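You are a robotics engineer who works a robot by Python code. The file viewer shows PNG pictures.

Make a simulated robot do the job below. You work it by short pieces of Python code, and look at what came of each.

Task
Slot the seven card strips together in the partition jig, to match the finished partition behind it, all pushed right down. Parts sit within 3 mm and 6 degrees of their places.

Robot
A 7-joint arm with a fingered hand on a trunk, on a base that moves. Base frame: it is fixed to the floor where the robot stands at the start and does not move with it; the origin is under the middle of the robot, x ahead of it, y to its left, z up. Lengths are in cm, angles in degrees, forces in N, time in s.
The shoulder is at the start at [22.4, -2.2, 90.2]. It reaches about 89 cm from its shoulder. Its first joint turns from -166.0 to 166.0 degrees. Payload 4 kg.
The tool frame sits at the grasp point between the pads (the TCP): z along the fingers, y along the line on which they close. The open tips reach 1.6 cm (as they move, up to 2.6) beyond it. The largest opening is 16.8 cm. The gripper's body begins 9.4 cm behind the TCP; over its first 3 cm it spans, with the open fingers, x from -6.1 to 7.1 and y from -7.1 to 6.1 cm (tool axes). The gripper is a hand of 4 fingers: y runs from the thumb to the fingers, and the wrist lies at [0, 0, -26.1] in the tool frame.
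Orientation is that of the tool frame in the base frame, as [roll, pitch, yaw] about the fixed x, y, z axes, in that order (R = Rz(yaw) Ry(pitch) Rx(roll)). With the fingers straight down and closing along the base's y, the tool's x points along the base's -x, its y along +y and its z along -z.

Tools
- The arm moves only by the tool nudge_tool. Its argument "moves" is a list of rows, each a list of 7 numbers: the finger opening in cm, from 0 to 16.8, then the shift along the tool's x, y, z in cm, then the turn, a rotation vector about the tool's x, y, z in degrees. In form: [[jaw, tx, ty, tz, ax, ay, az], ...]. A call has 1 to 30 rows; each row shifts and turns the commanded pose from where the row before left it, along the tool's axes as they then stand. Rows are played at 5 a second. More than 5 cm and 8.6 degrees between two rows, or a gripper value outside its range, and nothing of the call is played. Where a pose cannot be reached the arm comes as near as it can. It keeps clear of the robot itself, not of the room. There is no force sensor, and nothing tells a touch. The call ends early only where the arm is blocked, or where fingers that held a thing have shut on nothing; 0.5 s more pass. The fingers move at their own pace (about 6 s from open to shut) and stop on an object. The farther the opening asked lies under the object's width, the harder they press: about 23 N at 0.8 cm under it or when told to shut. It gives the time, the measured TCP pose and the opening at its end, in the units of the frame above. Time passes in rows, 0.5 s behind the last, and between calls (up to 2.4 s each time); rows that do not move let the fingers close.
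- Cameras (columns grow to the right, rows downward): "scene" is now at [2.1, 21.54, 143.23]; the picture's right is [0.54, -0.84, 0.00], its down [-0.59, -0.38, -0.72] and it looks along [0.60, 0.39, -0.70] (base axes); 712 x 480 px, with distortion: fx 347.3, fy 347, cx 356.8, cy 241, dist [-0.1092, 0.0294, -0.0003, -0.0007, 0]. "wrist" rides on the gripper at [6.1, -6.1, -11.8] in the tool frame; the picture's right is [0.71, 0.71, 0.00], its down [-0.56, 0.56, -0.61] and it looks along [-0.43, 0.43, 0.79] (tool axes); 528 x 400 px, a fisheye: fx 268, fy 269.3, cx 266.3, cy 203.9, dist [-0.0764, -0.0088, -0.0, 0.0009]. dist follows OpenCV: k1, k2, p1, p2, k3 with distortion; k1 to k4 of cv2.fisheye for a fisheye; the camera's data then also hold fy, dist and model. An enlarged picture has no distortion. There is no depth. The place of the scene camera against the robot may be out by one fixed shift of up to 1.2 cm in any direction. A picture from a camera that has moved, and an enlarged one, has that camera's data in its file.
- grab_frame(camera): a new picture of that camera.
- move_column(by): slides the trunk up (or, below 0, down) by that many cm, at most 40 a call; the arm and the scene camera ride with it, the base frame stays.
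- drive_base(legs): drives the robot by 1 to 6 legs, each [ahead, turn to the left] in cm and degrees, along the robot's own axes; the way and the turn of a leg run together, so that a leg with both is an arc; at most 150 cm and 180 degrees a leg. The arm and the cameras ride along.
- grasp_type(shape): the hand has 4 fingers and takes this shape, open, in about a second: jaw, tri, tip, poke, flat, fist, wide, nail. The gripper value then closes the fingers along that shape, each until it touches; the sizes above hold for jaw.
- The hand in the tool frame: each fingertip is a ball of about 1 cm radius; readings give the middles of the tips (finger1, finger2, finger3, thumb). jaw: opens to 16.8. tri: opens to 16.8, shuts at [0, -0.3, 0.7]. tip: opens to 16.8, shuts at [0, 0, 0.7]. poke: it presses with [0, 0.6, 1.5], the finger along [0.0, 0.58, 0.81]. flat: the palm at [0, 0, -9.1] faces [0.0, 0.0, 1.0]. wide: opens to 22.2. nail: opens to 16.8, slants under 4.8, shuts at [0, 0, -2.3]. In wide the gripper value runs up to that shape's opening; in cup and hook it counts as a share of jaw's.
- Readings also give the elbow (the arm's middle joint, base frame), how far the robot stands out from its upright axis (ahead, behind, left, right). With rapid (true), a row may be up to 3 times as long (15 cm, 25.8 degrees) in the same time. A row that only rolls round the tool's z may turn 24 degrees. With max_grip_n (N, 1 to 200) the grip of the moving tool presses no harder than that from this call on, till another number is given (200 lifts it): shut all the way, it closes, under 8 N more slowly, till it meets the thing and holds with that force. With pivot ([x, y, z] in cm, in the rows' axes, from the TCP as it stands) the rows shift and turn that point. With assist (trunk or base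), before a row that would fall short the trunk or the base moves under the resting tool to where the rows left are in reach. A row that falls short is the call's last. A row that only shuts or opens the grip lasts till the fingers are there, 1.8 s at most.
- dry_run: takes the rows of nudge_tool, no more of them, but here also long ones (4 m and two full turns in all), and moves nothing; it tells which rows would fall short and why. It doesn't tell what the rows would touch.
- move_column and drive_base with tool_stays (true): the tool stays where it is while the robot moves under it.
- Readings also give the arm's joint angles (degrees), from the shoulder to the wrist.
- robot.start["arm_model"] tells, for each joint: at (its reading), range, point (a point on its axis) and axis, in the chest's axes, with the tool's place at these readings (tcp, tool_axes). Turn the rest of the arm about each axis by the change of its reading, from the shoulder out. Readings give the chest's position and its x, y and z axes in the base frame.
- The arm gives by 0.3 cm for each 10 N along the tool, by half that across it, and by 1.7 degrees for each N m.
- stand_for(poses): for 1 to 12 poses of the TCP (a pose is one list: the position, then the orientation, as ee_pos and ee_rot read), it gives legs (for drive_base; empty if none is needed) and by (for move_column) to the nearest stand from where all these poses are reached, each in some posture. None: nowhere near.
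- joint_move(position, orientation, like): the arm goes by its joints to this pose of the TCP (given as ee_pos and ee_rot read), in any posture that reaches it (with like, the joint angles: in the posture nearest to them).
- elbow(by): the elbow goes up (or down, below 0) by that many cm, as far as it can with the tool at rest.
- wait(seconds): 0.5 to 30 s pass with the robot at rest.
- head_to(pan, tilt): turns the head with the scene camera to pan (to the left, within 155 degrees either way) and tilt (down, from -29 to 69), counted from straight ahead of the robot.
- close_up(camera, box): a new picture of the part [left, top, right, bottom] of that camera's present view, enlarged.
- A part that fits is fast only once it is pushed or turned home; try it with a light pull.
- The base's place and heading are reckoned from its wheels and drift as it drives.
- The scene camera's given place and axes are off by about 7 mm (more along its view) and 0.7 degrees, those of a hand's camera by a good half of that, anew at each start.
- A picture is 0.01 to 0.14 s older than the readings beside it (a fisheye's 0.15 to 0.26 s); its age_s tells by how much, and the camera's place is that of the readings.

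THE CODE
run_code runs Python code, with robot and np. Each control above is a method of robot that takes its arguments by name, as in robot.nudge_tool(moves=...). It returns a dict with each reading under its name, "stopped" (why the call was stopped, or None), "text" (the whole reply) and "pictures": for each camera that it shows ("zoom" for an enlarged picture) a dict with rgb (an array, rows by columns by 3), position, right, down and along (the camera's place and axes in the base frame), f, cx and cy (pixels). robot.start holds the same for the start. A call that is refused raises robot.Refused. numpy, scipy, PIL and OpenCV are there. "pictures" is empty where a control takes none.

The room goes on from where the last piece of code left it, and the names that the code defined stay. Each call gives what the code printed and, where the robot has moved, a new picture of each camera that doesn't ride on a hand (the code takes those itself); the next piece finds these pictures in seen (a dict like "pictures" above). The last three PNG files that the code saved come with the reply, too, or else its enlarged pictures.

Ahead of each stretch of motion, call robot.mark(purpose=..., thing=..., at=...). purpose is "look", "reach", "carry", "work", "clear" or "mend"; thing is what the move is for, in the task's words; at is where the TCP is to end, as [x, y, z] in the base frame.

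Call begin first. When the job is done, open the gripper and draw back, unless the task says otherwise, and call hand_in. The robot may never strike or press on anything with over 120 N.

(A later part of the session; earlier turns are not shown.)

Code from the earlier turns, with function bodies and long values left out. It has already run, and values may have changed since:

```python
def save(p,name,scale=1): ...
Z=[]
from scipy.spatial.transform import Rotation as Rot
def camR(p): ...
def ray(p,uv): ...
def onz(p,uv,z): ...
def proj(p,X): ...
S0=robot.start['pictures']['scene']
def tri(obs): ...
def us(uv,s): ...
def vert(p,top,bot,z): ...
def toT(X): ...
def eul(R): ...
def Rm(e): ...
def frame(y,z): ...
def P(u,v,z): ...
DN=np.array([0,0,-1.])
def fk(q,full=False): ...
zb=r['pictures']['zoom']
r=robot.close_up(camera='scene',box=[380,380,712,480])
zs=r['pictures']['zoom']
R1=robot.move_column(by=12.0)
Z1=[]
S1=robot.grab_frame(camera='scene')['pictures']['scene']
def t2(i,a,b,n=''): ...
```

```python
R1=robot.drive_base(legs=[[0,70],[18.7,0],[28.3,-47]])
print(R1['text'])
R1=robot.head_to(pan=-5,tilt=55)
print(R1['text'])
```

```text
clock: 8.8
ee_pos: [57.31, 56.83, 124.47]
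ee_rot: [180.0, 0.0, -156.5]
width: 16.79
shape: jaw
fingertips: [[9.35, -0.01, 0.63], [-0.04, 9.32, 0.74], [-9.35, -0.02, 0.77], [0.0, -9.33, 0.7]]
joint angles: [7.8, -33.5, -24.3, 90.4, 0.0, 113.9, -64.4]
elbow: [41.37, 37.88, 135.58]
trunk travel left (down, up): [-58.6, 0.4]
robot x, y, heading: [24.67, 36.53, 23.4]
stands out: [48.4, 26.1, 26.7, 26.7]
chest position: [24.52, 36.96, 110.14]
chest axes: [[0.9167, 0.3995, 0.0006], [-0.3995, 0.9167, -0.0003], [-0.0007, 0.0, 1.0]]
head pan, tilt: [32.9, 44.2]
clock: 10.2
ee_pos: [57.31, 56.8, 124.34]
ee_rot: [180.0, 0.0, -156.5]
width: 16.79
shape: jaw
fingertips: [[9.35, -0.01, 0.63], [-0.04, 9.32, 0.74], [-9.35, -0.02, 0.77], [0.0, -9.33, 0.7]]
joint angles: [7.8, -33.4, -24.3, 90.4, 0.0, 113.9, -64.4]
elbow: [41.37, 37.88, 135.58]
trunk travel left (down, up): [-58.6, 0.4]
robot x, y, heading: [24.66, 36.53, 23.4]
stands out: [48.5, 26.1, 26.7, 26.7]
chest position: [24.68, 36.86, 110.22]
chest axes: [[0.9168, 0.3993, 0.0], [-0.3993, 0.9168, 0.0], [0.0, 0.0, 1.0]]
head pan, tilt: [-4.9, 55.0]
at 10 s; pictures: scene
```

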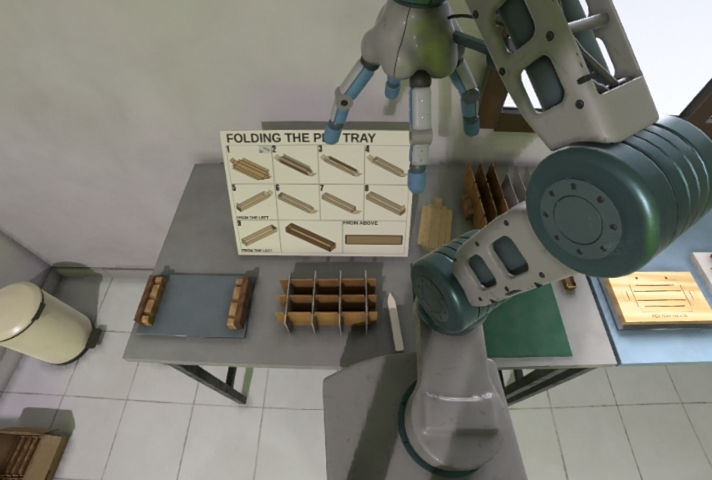

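```python
import pickle
PIC={}
LAST=R1
def grab(cam,name=None,scale=2):
    p=robot.grab_frame(camera=cam)['pictures'][cam];p['cam']=cam;p['rd']={k:v for k,v in LAST.items() if k not in('pictures','text')}
    if name: PIC[name]=p;save(p,name+'.png',scale)
    return p
def zoom(cam,X,hw,name,scale=1.5,hh=None,base=None,show=True):
    b=base or grab(cam)
    c=proj(b,X)[0] if len(X)==3 else np.array(X,float)
    H,W=b['rgb'].shape[:2]
    hh=hh or hw*H/W
    box=[int(max(0,c[0]-hw)),int(max(0,c[1]-hh)),int(min(W,c[0]+hw)),int(min(H,c[1]+hh))]
    p=robot.close_up(camera=cam,box=box)['pictures']['zoom'];p['cam']=cam;p['rd']=b['rd'];p['box']=box
    PIC[name]=p
    if show: save(p,name+'.png',scale)
    return p
S2=grab('scene','s2')
print({k:v for k,v in S2.items() if k not in('rgb','rd')})
zoom('scene',(195,303),66,'s2_jig',2);zoom('scene',(327,303),60,'s2_sam',2)
W2=grab('wrist','w2',2.5)
```

```text
{'position': array([ 20.56,  52.14, 153.57]), 'right': array([ 0.32, -0.95,  0.  ]), 'down': array([-0.78, -0.26, -0.57]), 'along': array([ 0.54,  0.18, -0.82]), 'f': 347.3, 'cx': 356.8, 'cy': 241.0, 'fy': 347.0, 'dist': array([-0.11,  0.03, -0.  , -0.  ,  0.  ]), 'model': 'radial', 'age_s': 0.048, 'cam': 'scene'}
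at 10 s; pictures: s2_jig.png, s2_sam.png, w2.png
```

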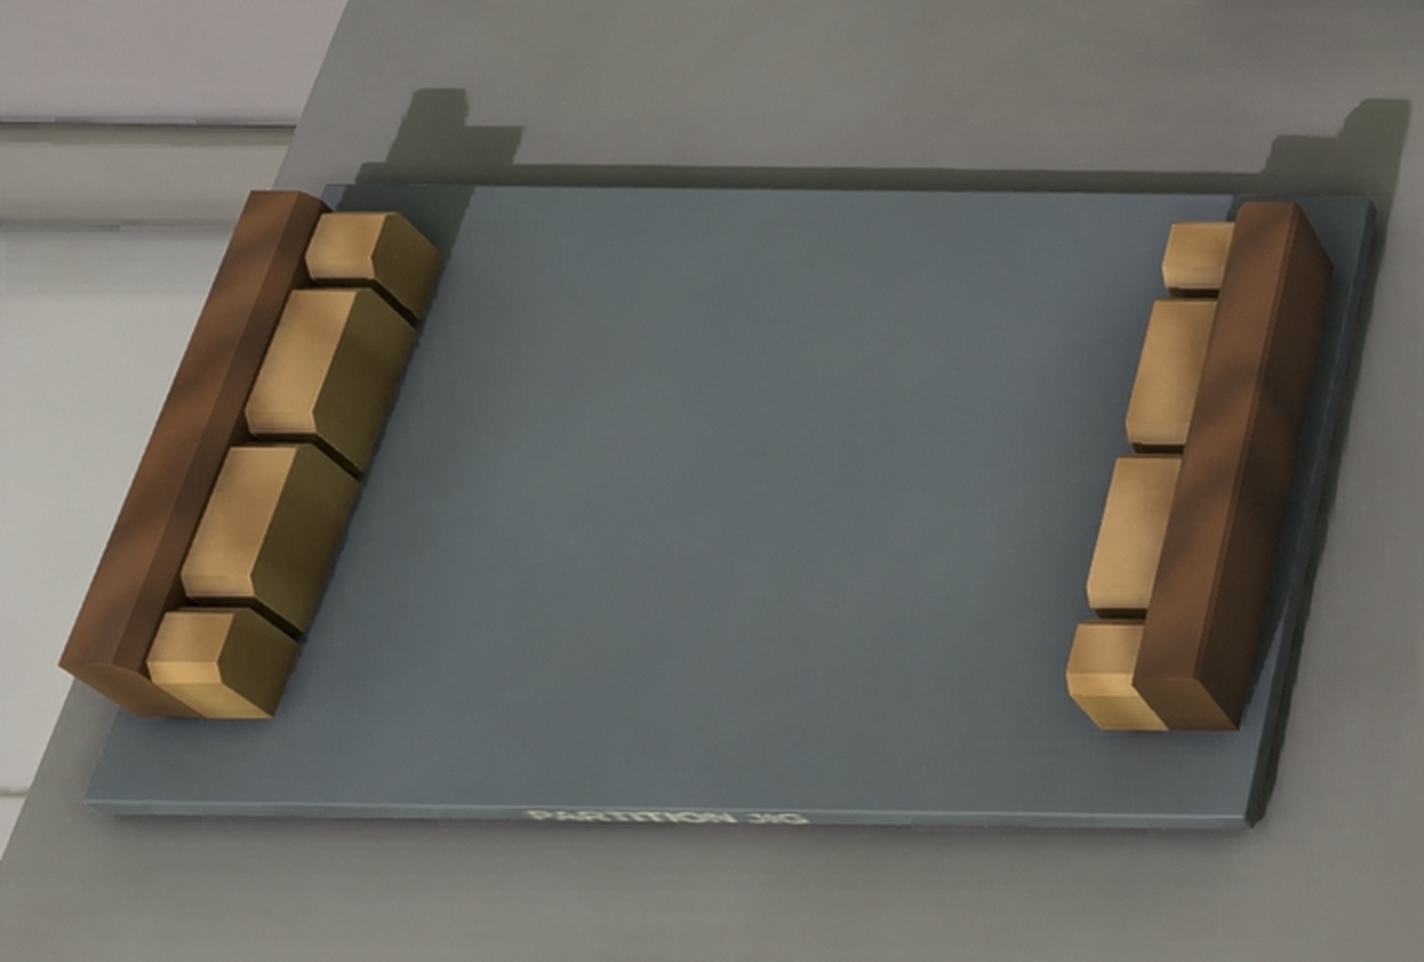

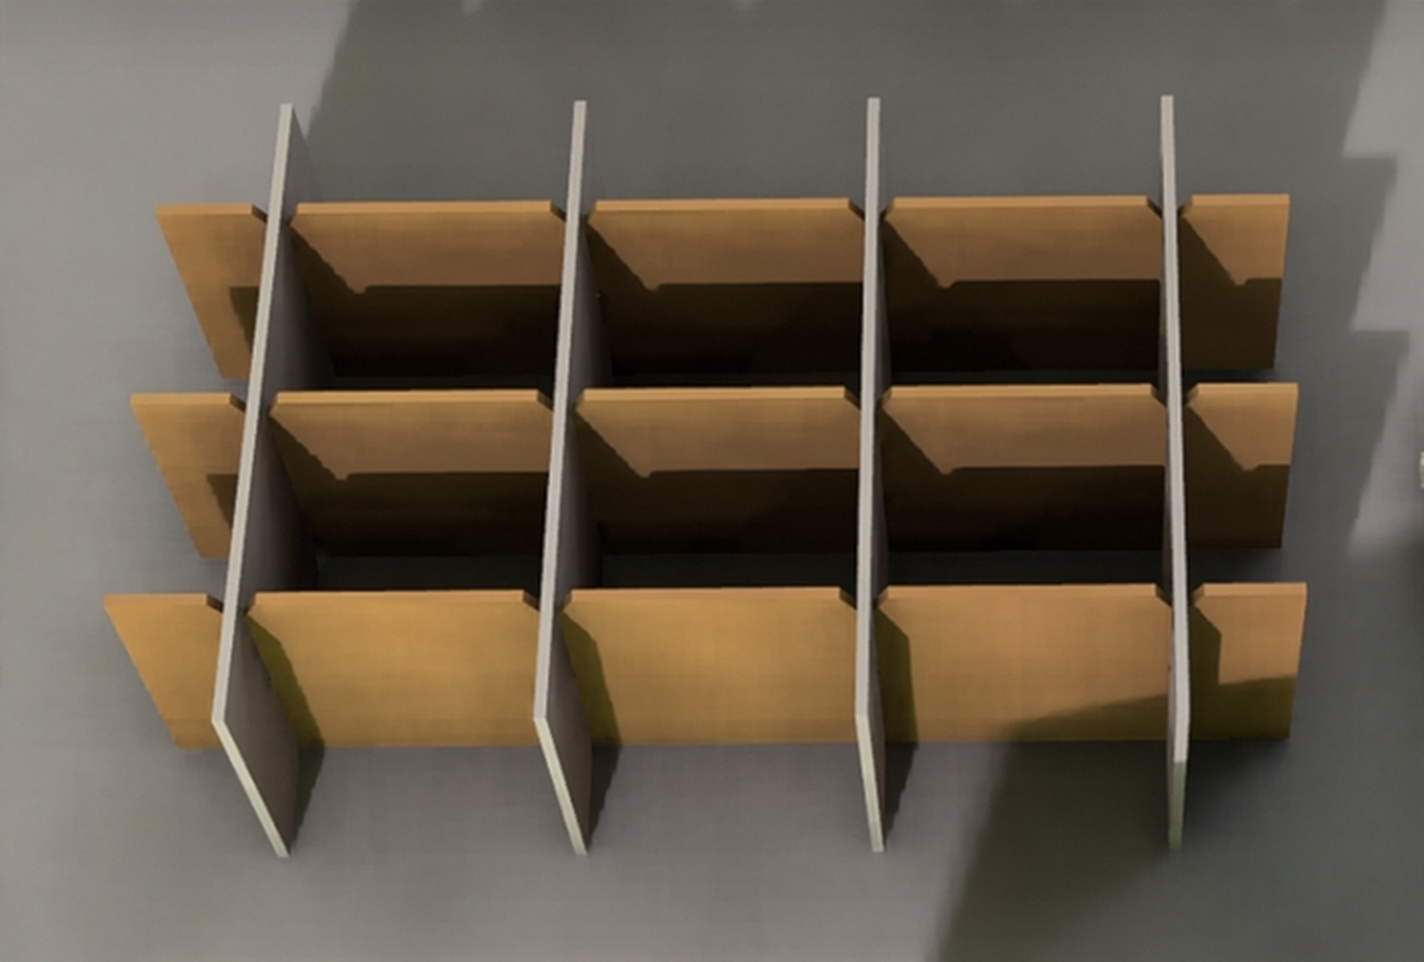

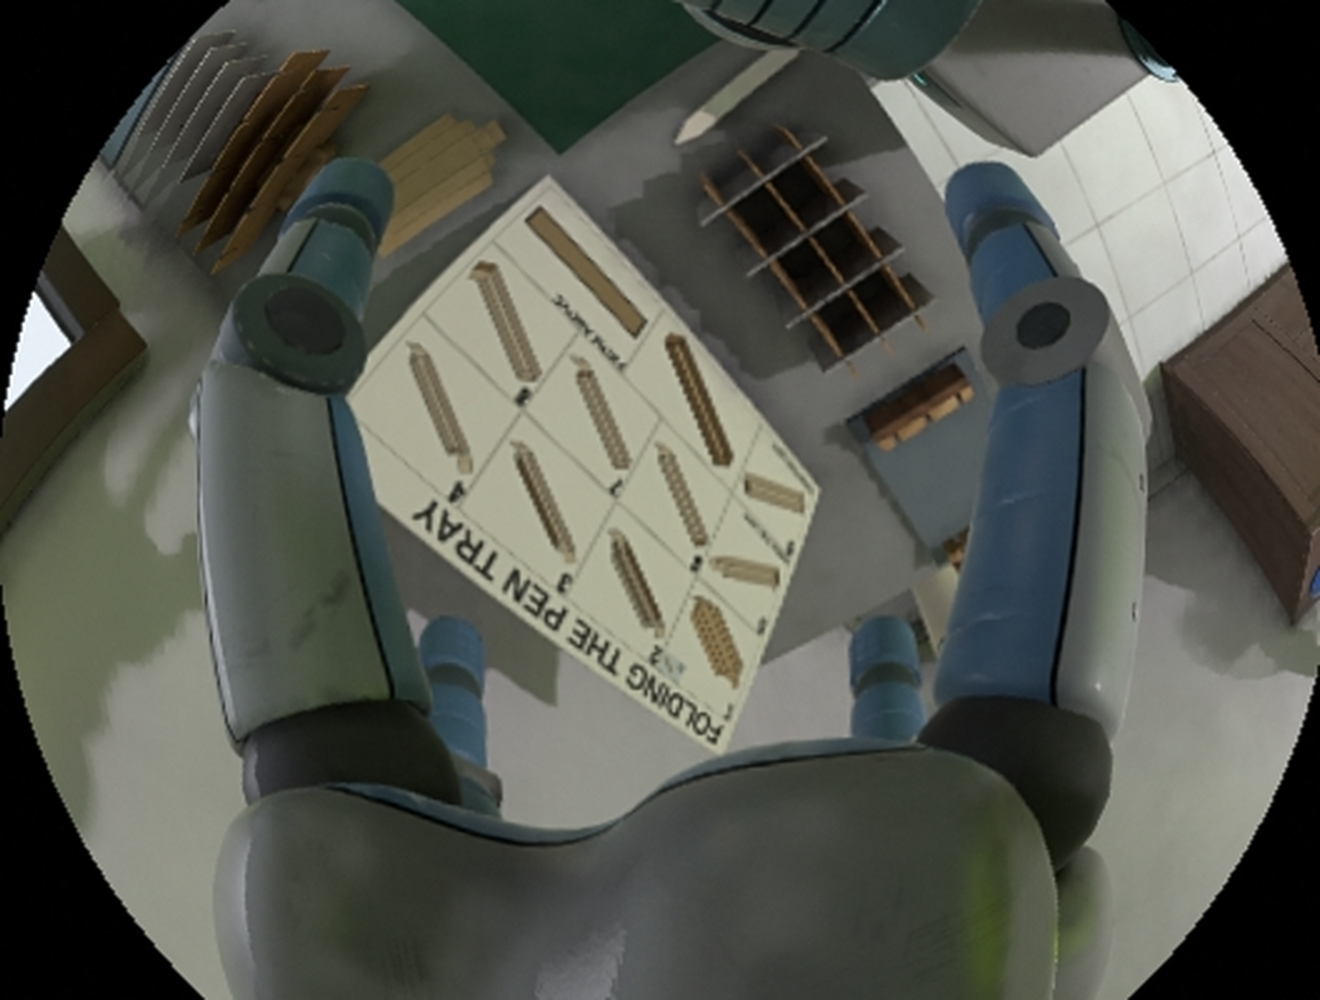

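```python
zoom('wrist',(328,100),58,'w2_sam',2,hh=58);zoom('wrist',(100,60),58,'w2_rack',2,hh=58);zoom('wrist',(366,165),35,'w2_jig',2,hh=35)
for n in ('w2_sam','w2_rack','w2_jig'): print({k:v for k,v in PIC[n].items() if k not in('rgb','rd')},PIC[n]['rgb'].shape)
```

```text
{'position': array([ 54.08,  48.9 , 136.23]), 'right': array([-0.93,  0.37, -0.  ]), 'down': array([0.29, 0.73, 0.61]), 'along': array([ 0.23,  0.57, -0.79]), 'f': 829.8, 'cx': 8.6, 'cy': 671.2, 'age_s': 0.21, 'cam': 'wrist', 'box': [270, 42, 386, 158]} (528, 528, 3)
{'position': array([ 54.08,  48.9 , 136.23]), 'right': array([-0.93,  0.37, -0.  ]), 'down': array([0.29, 0.73, 0.61]), 'along': array([ 0.23,  0.57, -0.79]), 'f': 295.9, 'cx': 634.4, 'cy': 634.4, 'age_s': 0.21, 'cam': 'wrist', 'box': [42, 2, 158, 118]} (528, 528, 3)
{'position': array([ 54.08,  48.9 , 136.23]), 'right': array([-0.93,  0.37, -0.  ]), 'down': array([0.29, 0.73, 0.61]), 'along': array([ 0.23,  0.57, -0.79]), 'f': 1557.5, 'cx': -385.6, 'cy': 524.4, 'age_s': 0.21, 'cam': 'wrist', 'box': [331, 130, 401, 200]} (528, 528, 3)
at 10 s; pictures: w2_sam.png, w2_rack.png, w2_jig.png
```

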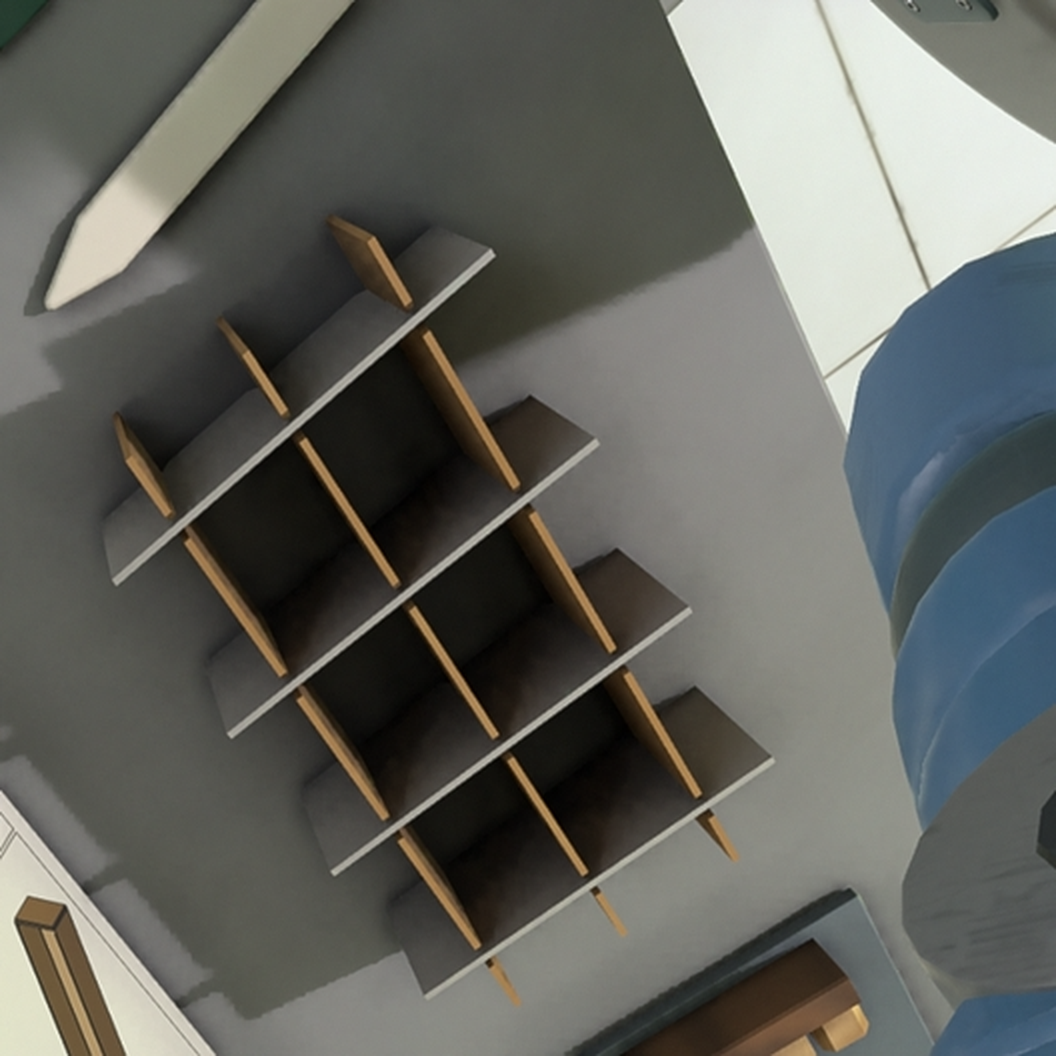

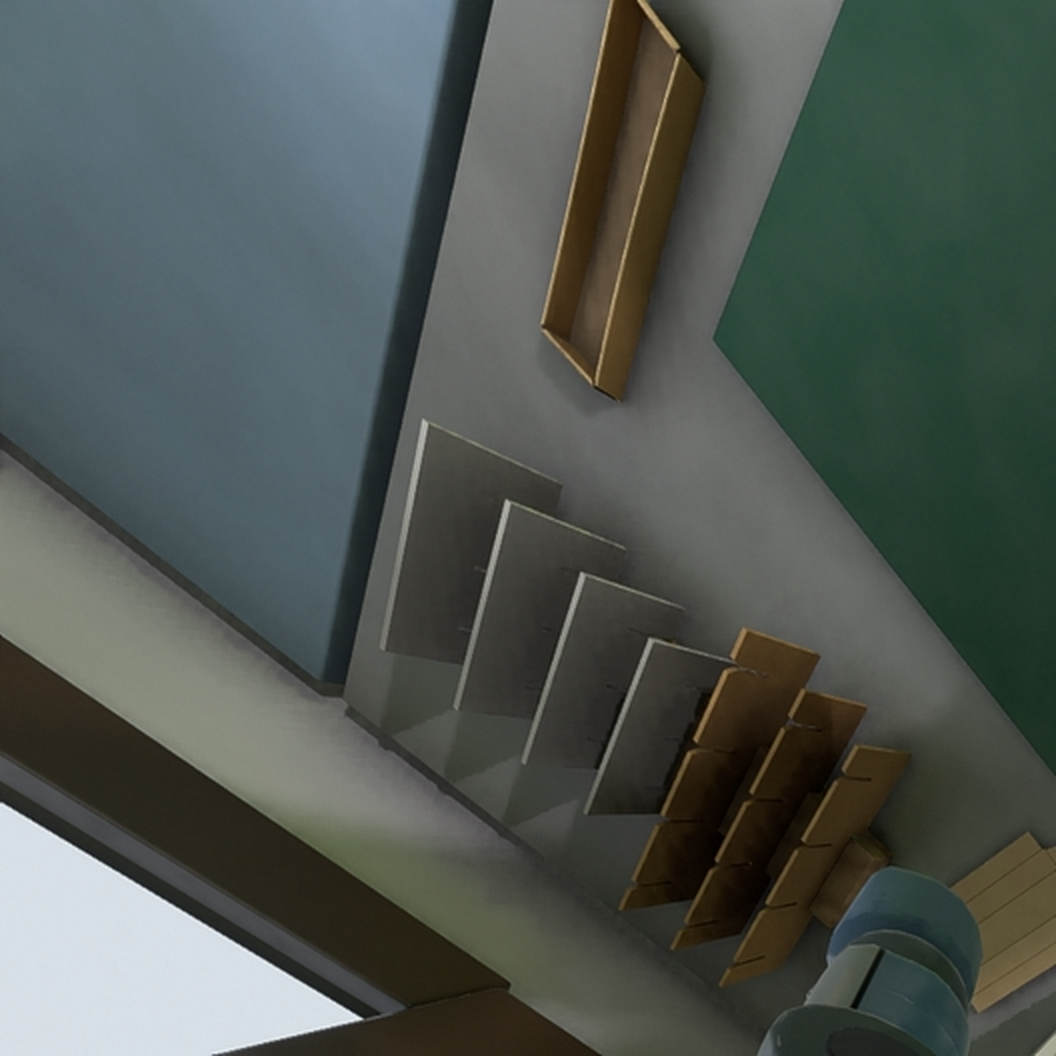

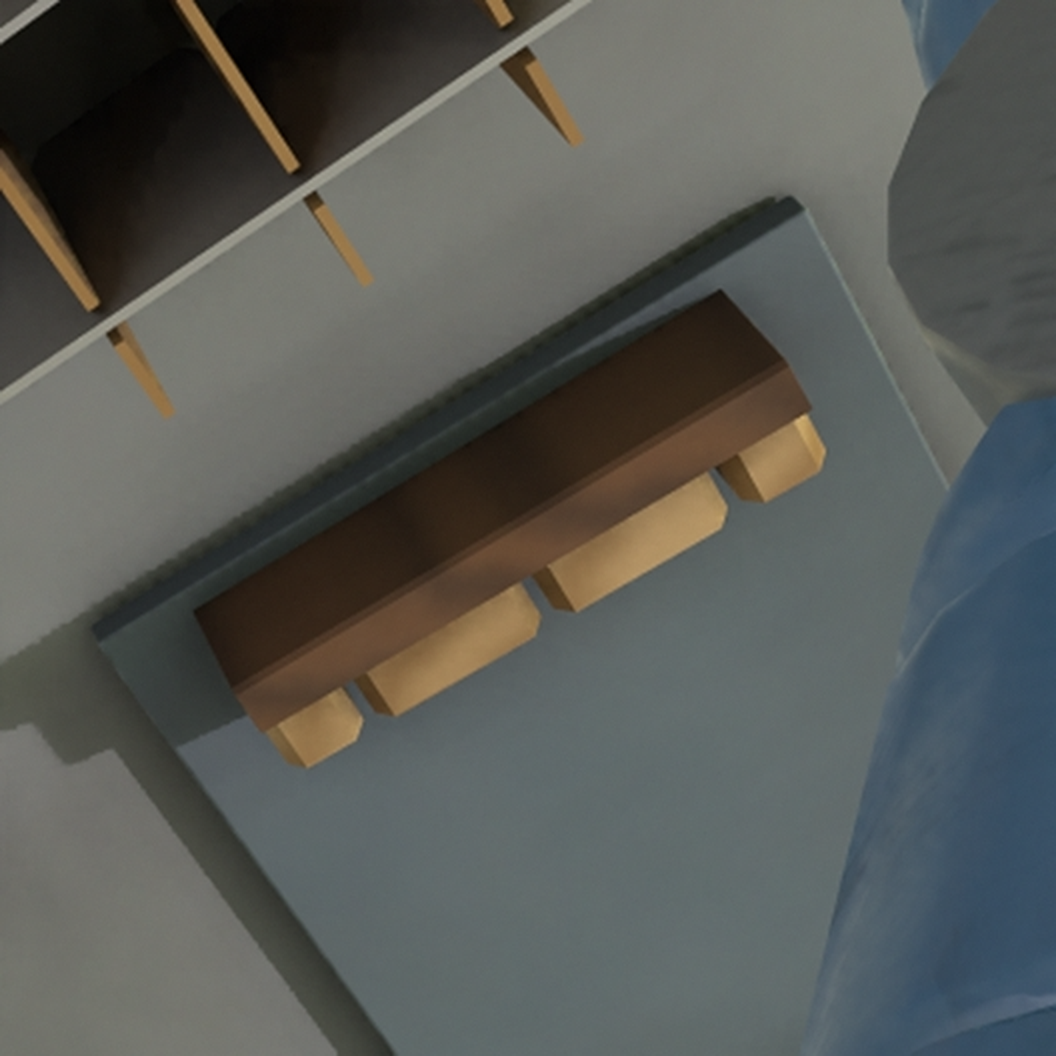

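```python
sw=dict(g0n=(492,252),g0f=(115,582),g1n=(596,441),g1f=(230,735),g2n=(689,609),g2f=(333,872),g3n=(771,760),g3f=(428,996),
        b0r=(371,237),b1r=(245,353),b2r=(130,456),b0l=(735,859),b1l=(623,933),b2l=(518,1003))
ss=dict(g0n=(1183,709),g0f=(1167,96),g1n=(862,713),g1f=(874,98),g2n=(540,717),g2f=(580,101),g3n=(218,721),g3f=(287,104),
        b0r=(1306,589),b1r=(1297,388),b2r=(1289,199),b0l=(106,601),b1l=(132,400),b2l=(157,211))
for k in sw:
    X,e=tri([(PIC['w2_sam'],us(sw[k],2)),(PIC['s2_sam'],us(ss[k],2))]);print(k,toT(X)[0],round(e[0],2), toT(onz(PIC['w2_sam'],us(sw[k],2),85))[0])
rw=dict(b0n=(856,746),b0f=(721,985),b1n=(803,689),b1f=(672,948),b2n=(743,628),b2f=(621,909),g0n=(652,639),g0f=(587,813),g1n=(583,574),g1f=(526,764),g2n=(509,502),g2f=(458,710),g3n=(426,421),g3f=(385,650))
for z in (85,88):
    print(z)
    for k in rw: print(k,toT(onz(PIC['w2_rack'],us(rw[k],2),z))[0])
```

```text
g0n [60.53 40.99 89.65] 0.97 [59.53 41.08 85.  ]
g0f [71.88 41.21 89.99] 1.1 [71.91 41.28 85.  ]
g1n [60.45 46.32 89.24] 1.01 [59.47 46.74 85.  ]
g1f [71.9  46.54 89.53] 1.14 [71.82 46.97 85.  ]
g2n [60.37 51.72 88.89] 1.03 [59.4  52.42 85.  ]
g2f [71.92 51.96 89.08] 1.17 [71.73 52.63 85.  ]
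g3n [60.3  57.19 88.54] 1.04 [59.37 58.09 85.  ]
g3f [71.85 57.39 88.83] 1.18 [71.6  58.32 85.  ]
b0r [62.6  38.91 89.87] 0.98 [61.79 38.82 85.  ]
b1r [66.23 39.   89.96] 1.0 [65.77 38.92 85.  ]
b2r [69.75 39.04 90.2 ] 1.07 [69.63 38.95 85.  ]
b0l [62.38 59.39 88.48] 1.08 [61.56 60.35 85.  ]
b1l [66.09 59.47 88.48] 1.12 [65.48 60.4  85.  ]
b2l [69.78 59.55 88.51] 1.16 [69.38 60.46 85.  ]
85
b0n [85.25 10.68 85.  ]
b0f [107.46  11.09  85.  ]
b1n [85.24  7.26 85.  ]
b1f [107.56   7.6   85.  ]
b2n [85.38  3.77 85.  ]
b2f [107.63   4.21  85.  ]
g0n [90.1   0.52 85.  ]
g0f [102.9    0.75  85.  ]
g1n [90.25 -2.94 85.  ]
g1f [103.    -2.63  85.  ]
g2n [90.3  -6.34 85.  ]
g2f [103.13  -6.09  85.  ]
g3n [90.35 -9.79 85.  ]
g3f [103.15  -9.53  85.  ]
88
b0n [84.15 11.82 88.  ]
b0f [105.05  12.2   88.  ]
b1n [84.14  8.6  88.  ]
b1f [105.15   8.92  88.  ]
b2n [84.27  5.32 88.  ]
b2f [105.21   5.73  88.  ]
g0n [88.71  2.25 88.  ]
g0f [100.76   2.47  88.  ]
g1n [88.85 -1.   88.  ]
g1f [100.85  -0.71  88.  ]
g2n [88.9 -4.2 88. ]
g2f [100.98  -3.97  88.  ]
g3n [88.94 -7.46 88.  ]
g3f [101.    -7.21  88.  ]
at 10 s; pictures: none, as the robot has not moved
```

```python
def Rd(psi):
    a=np.radians(psi);d1=-np.array([np.cos(a),np.sin(a),0]);d2=np.cross(DN,d1)
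    return np.c_[(d1+d2)/2**.5,(d2-d1)/2**.5,DN]
def cur(): return np.array(LAST['ee_pos'],float),Rm(LAST['ee_rot'])
def rows_from(poses,w,start=None):
    p,R=start or cur();rows=[]
    for i,(q,Q) in enumerate(poses):
        ww=w[i] if hasattr(w,'__len__') else w
        rows.append([float(ww)]+[float(x) for x in R.T@(q-p)]+[float(x) for x in Rot.from_matrix(R.T@Q).as_rotvec(degrees=True)]);p,R=q,Q
    return rows
def plan(wps,step=4.0,astep=7.0,blend=6.0,acc=1.3,start=None,s0=None,s1=None):
    """wps: [(pos,R)]; corners are rounded, the pace eases in and out"""
    p0,R0=start or cur()
    k=step/astep
    pts=[np.r_[p0,0,0,0]]+[np.r_[p,Rot.from_matrix(R@R0.T).as_rotvec(degrees=True)*k] for p,R in wps]
    bl=blend if hasattr(blend,'__len__') else [blend]*len(pts)
    dense=[pts[0]]
    for i in range(1,len(pts)-1):
        a,b,c=pts[i-1:i+2];la,lc=np.linalg.norm((b-a)[:3]),np.linalg.norm((c-b)[:3])
        A=b+(a-b)*min(bl[i-1]/max(la,1e-6),.5 if i>1 else 1);C=b+(c-b)*min(bl[i-1]/max(lc,1e-6),.5 if i<len(pts)-2 else 1)
        for t in np.linspace(0,1,15): dense.append((1-t)**2*A+2*t*(1-t)*b+t*t*C)
    dense.append(pts[-1]);D=np.array(dense);dd=np.diff(D,axis=0)
    s=np.r_[0,np.cumsum(np.maximum(np.linalg.norm(dd[:,:3],axis=1),np.linalg.norm(dd[:,3:],axis=1))+1e-9)]
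    n=1
    while True:
        i=np.arange(n);v=np.minimum(step,np.minimum((i+.7)*(s0 or acc),(n-i-.3)*(s1 or acc)))
        if v.sum()>=s[-1]: break
        n+=1
    ss=np.cumsum(v)/v.sum()*s[-1]
    out=[]
    for x in ss:
        q=np.array([np.interp(x,s,D[:,j]) for j in range(6)])
        out.append((q[:3],Rot.from_rotvec(q[3:]/k,degrees=True).as_matrix()@R0))
    return out
def psi_of(R):
    h=-(R[:,0]-R[:,1]);return np.degrees(np.arctan2(h[1],h[0]))
def report():
    p,R=cur();print('t',LAST['clock'],'T',toT(p)[0],'psi %.2f'%psi_of(R),'rot',LAST['ee_rot'],'w',LAST['width'],'q',LAST['joint angles'],'chest',LAST['chest position'],'stopped',LAST['stopped'])
def run(rows,**kw):
    global LAST
    for i in range(0,len(rows),30):
        LAST=robot.nudge_tool(moves=rows[i:i+30],**kw)
        if LAST['stopped']: print(LAST['text']);break
    report();return LAST
PS=17.7
for wps in ([(P(95,-9,100),Rd(PS)),(P(96,-9,87),Rd(PS))],[(P(68,80,105),Rd(PS)),(P(68,91,98),Rd(PS)),(P(68,91,87),Rd(PS))],
            [(P(95,11.5,100),Rd(PS)),(P(95,11.5,88),Rd(PS)),(P(95,11.5,98),Rd(PS)),(P(78,16,102),Rd(PS+20)),(P(76,45,102),Rd(PS+70)),(P(72,82,98),Rd(PS+90)),(P(72,82,87),Rd(PS+90))]):
    print(robot.dry_run(moves=rows_from(wps,2.6))['text']);print()
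```

```text
every row is in reach
fingertips at the last pose, as now bent (base frame): [[86.0, 24.9, 86.4], [98.5, 28.9, 86.4], [102.6, 16.4, 86.4], [90.0, 12.4, 86.4]]

every row is in reach
fingertips at the last pose, as now bent (base frame): [[28.9, 111.6, 86.4], [41.4, 115.6, 86.4], [45.4, 103.1, 86.4], [32.9, 99.1, 86.4]]

every row is in reach
fingertips at the last pose, as now bent (base frame): [[39.4, 91.8, 86.4], [35.4, 104.3, 86.4], [48.0, 108.3, 86.4], [52.0, 95.8, 86.4]]
at 10 s; pictures: scene
```

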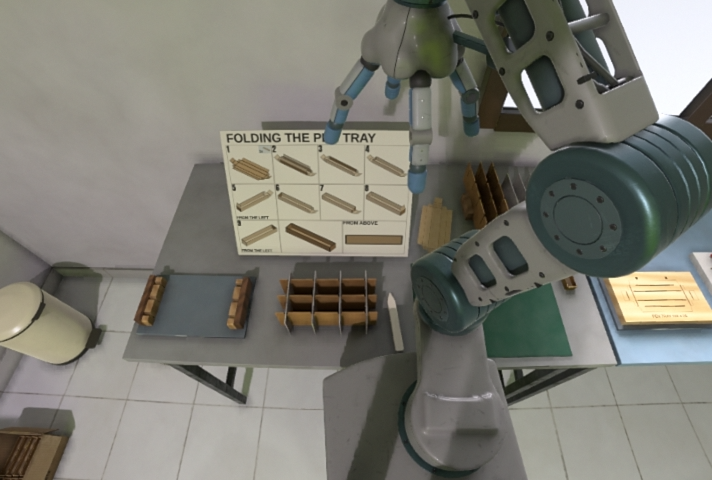

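```python
def mark(purpose,thing,X): robot.mark(purpose=purpose,thing=thing,at=[round(float(x),1) for x in X])
mark('reach','first long card strip',P(95,11.7,87.5))
poses=plan([(P(94.8,11.7,100),Rd(18.7))],step=3.0,astep=5)
print(len(poses))
run(rows_from(poses,2.6));print(LAST['text'])
W3=grab('wrist','w3',2.5)
```

```text
16
t 13.9 T [ 94.73  11.82 100.01] psi 18.80 rot [-179.9, 0.0, 153.8] w 2.67 q [30.8, -11.4, 20.2, 92.0, 0.4, 67.8, -60.0] chest [24.68, 36.86, 110.22] stopped None
clock: 13.9
ee_pos: [86.65, 40.06, 100.01]
ee_rot: [-179.9, 0.0, 153.8]
width: 2.67
shape: jaw
fingertips: [[2.2, -0.04, 0.58], [-0.04, 2.17, 0.57], [-2.21, -0.01, 0.69], [0.01, -2.26, 0.6]]
joint angles: [30.8, -11.4, 20.2, 92.0, 0.4, 67.8, -60.0]
elbow: [58.78, 38.03, 133.54]
joints allow a turn about the tool's z of: [240.0, -120.0]
trunk travel left (down, up): [-58.6, 0.4]
robot x, y, heading: [24.67, 36.53, 23.4]
stands out: [64.4, 26.1, 26.7, 28.1]
chest position: [24.68, 36.86, 110.22]
chest axes: [[0.9168, 0.3993, 0.0001], [-0.3993, 0.9168, 0.0], [-0.0001, 0.0, 1.0]]
head pan, tilt: [-4.9, 55.0]
at 14 s; pictures: scene, w3.png
```

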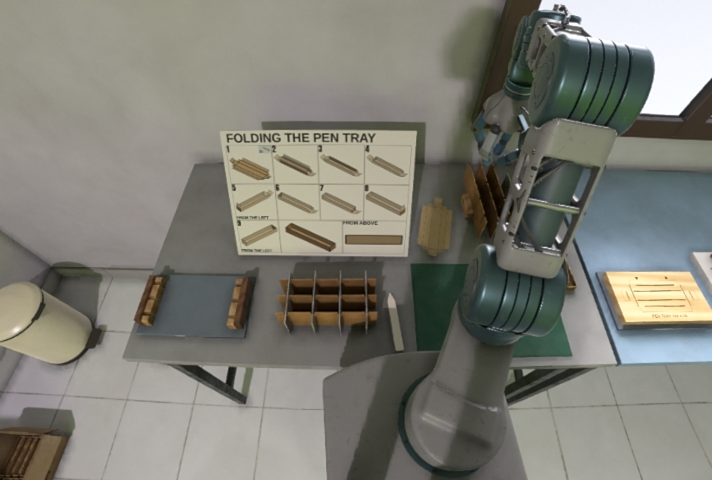

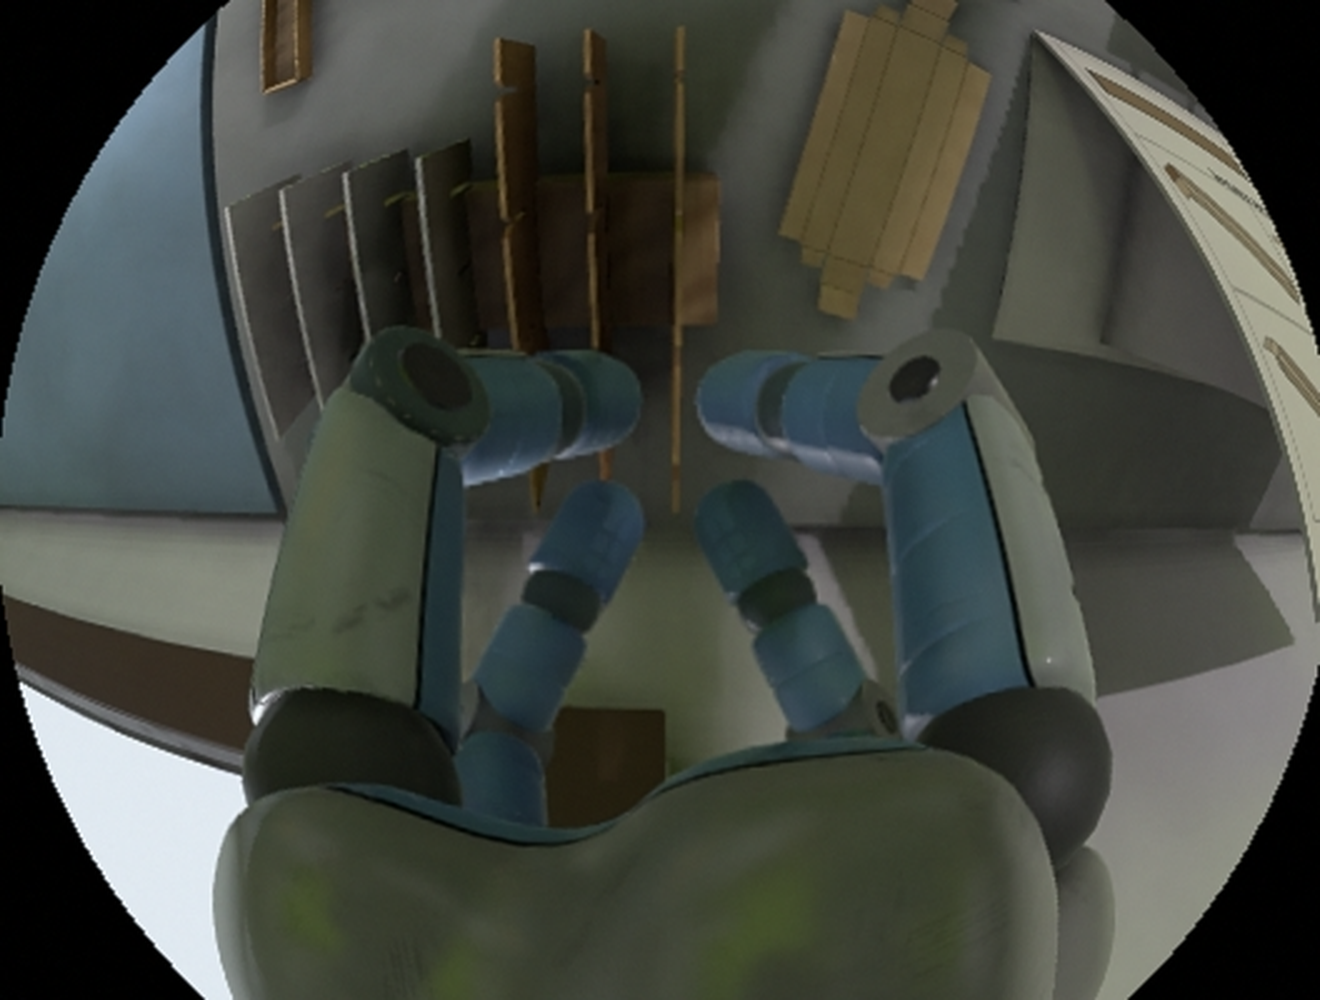

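```python
zoom('wrist',(240,55),55,'w3_a',2,hh=55);zoom('wrist',(135,115),65,'w3_b',2,hh=65);zoom('wrist',(262,183),58,'w3_c',2,hh=58)
np.set_printoptions(precision=4)
print({k:v for k,v in PIC['w3_a'].items() if k not in('rgb','rd')})
for n in ('w2','w3'):
    p=PIC[n];R=Rm(p['rd']['ee_rot']);print(R.T@(p['position']-p['rd']['ee_pos']));print(R.T@camR(p))
np.set_printoptions(precision=2)
```

```text
{'position': array([ 78.53,  37.32, 111.8 ]), 'right': array([-0.3217,  0.9468, -0.0034]), 'down': array([0.7465, 0.2558, 0.6143]), 'along': array([ 0.5825,  0.1951, -0.7891]), 'f': 721.1, 'cx': 369.8, 'cy': 793.8, 'age_s': 0.223, 'cam': 'wrist', 'box': [185, 0, 295, 110]}
[  6.1122  -5.9568 -11.89  ]
[[ 0.7074 -0.5569 -0.4352]
 [ 0.7068  0.5583  0.4345]
 [ 0.001  -0.615   0.7885]]
[  6.076   -6.0641 -11.7794]
[[ 0.7067 -0.5569 -0.4365]
 [ 0.7075  0.558   0.4336]
 [ 0.0022 -0.6153  0.7883]]
at 14 s; pictures: w3_a.png, w3_b.png, w3_c.png
```

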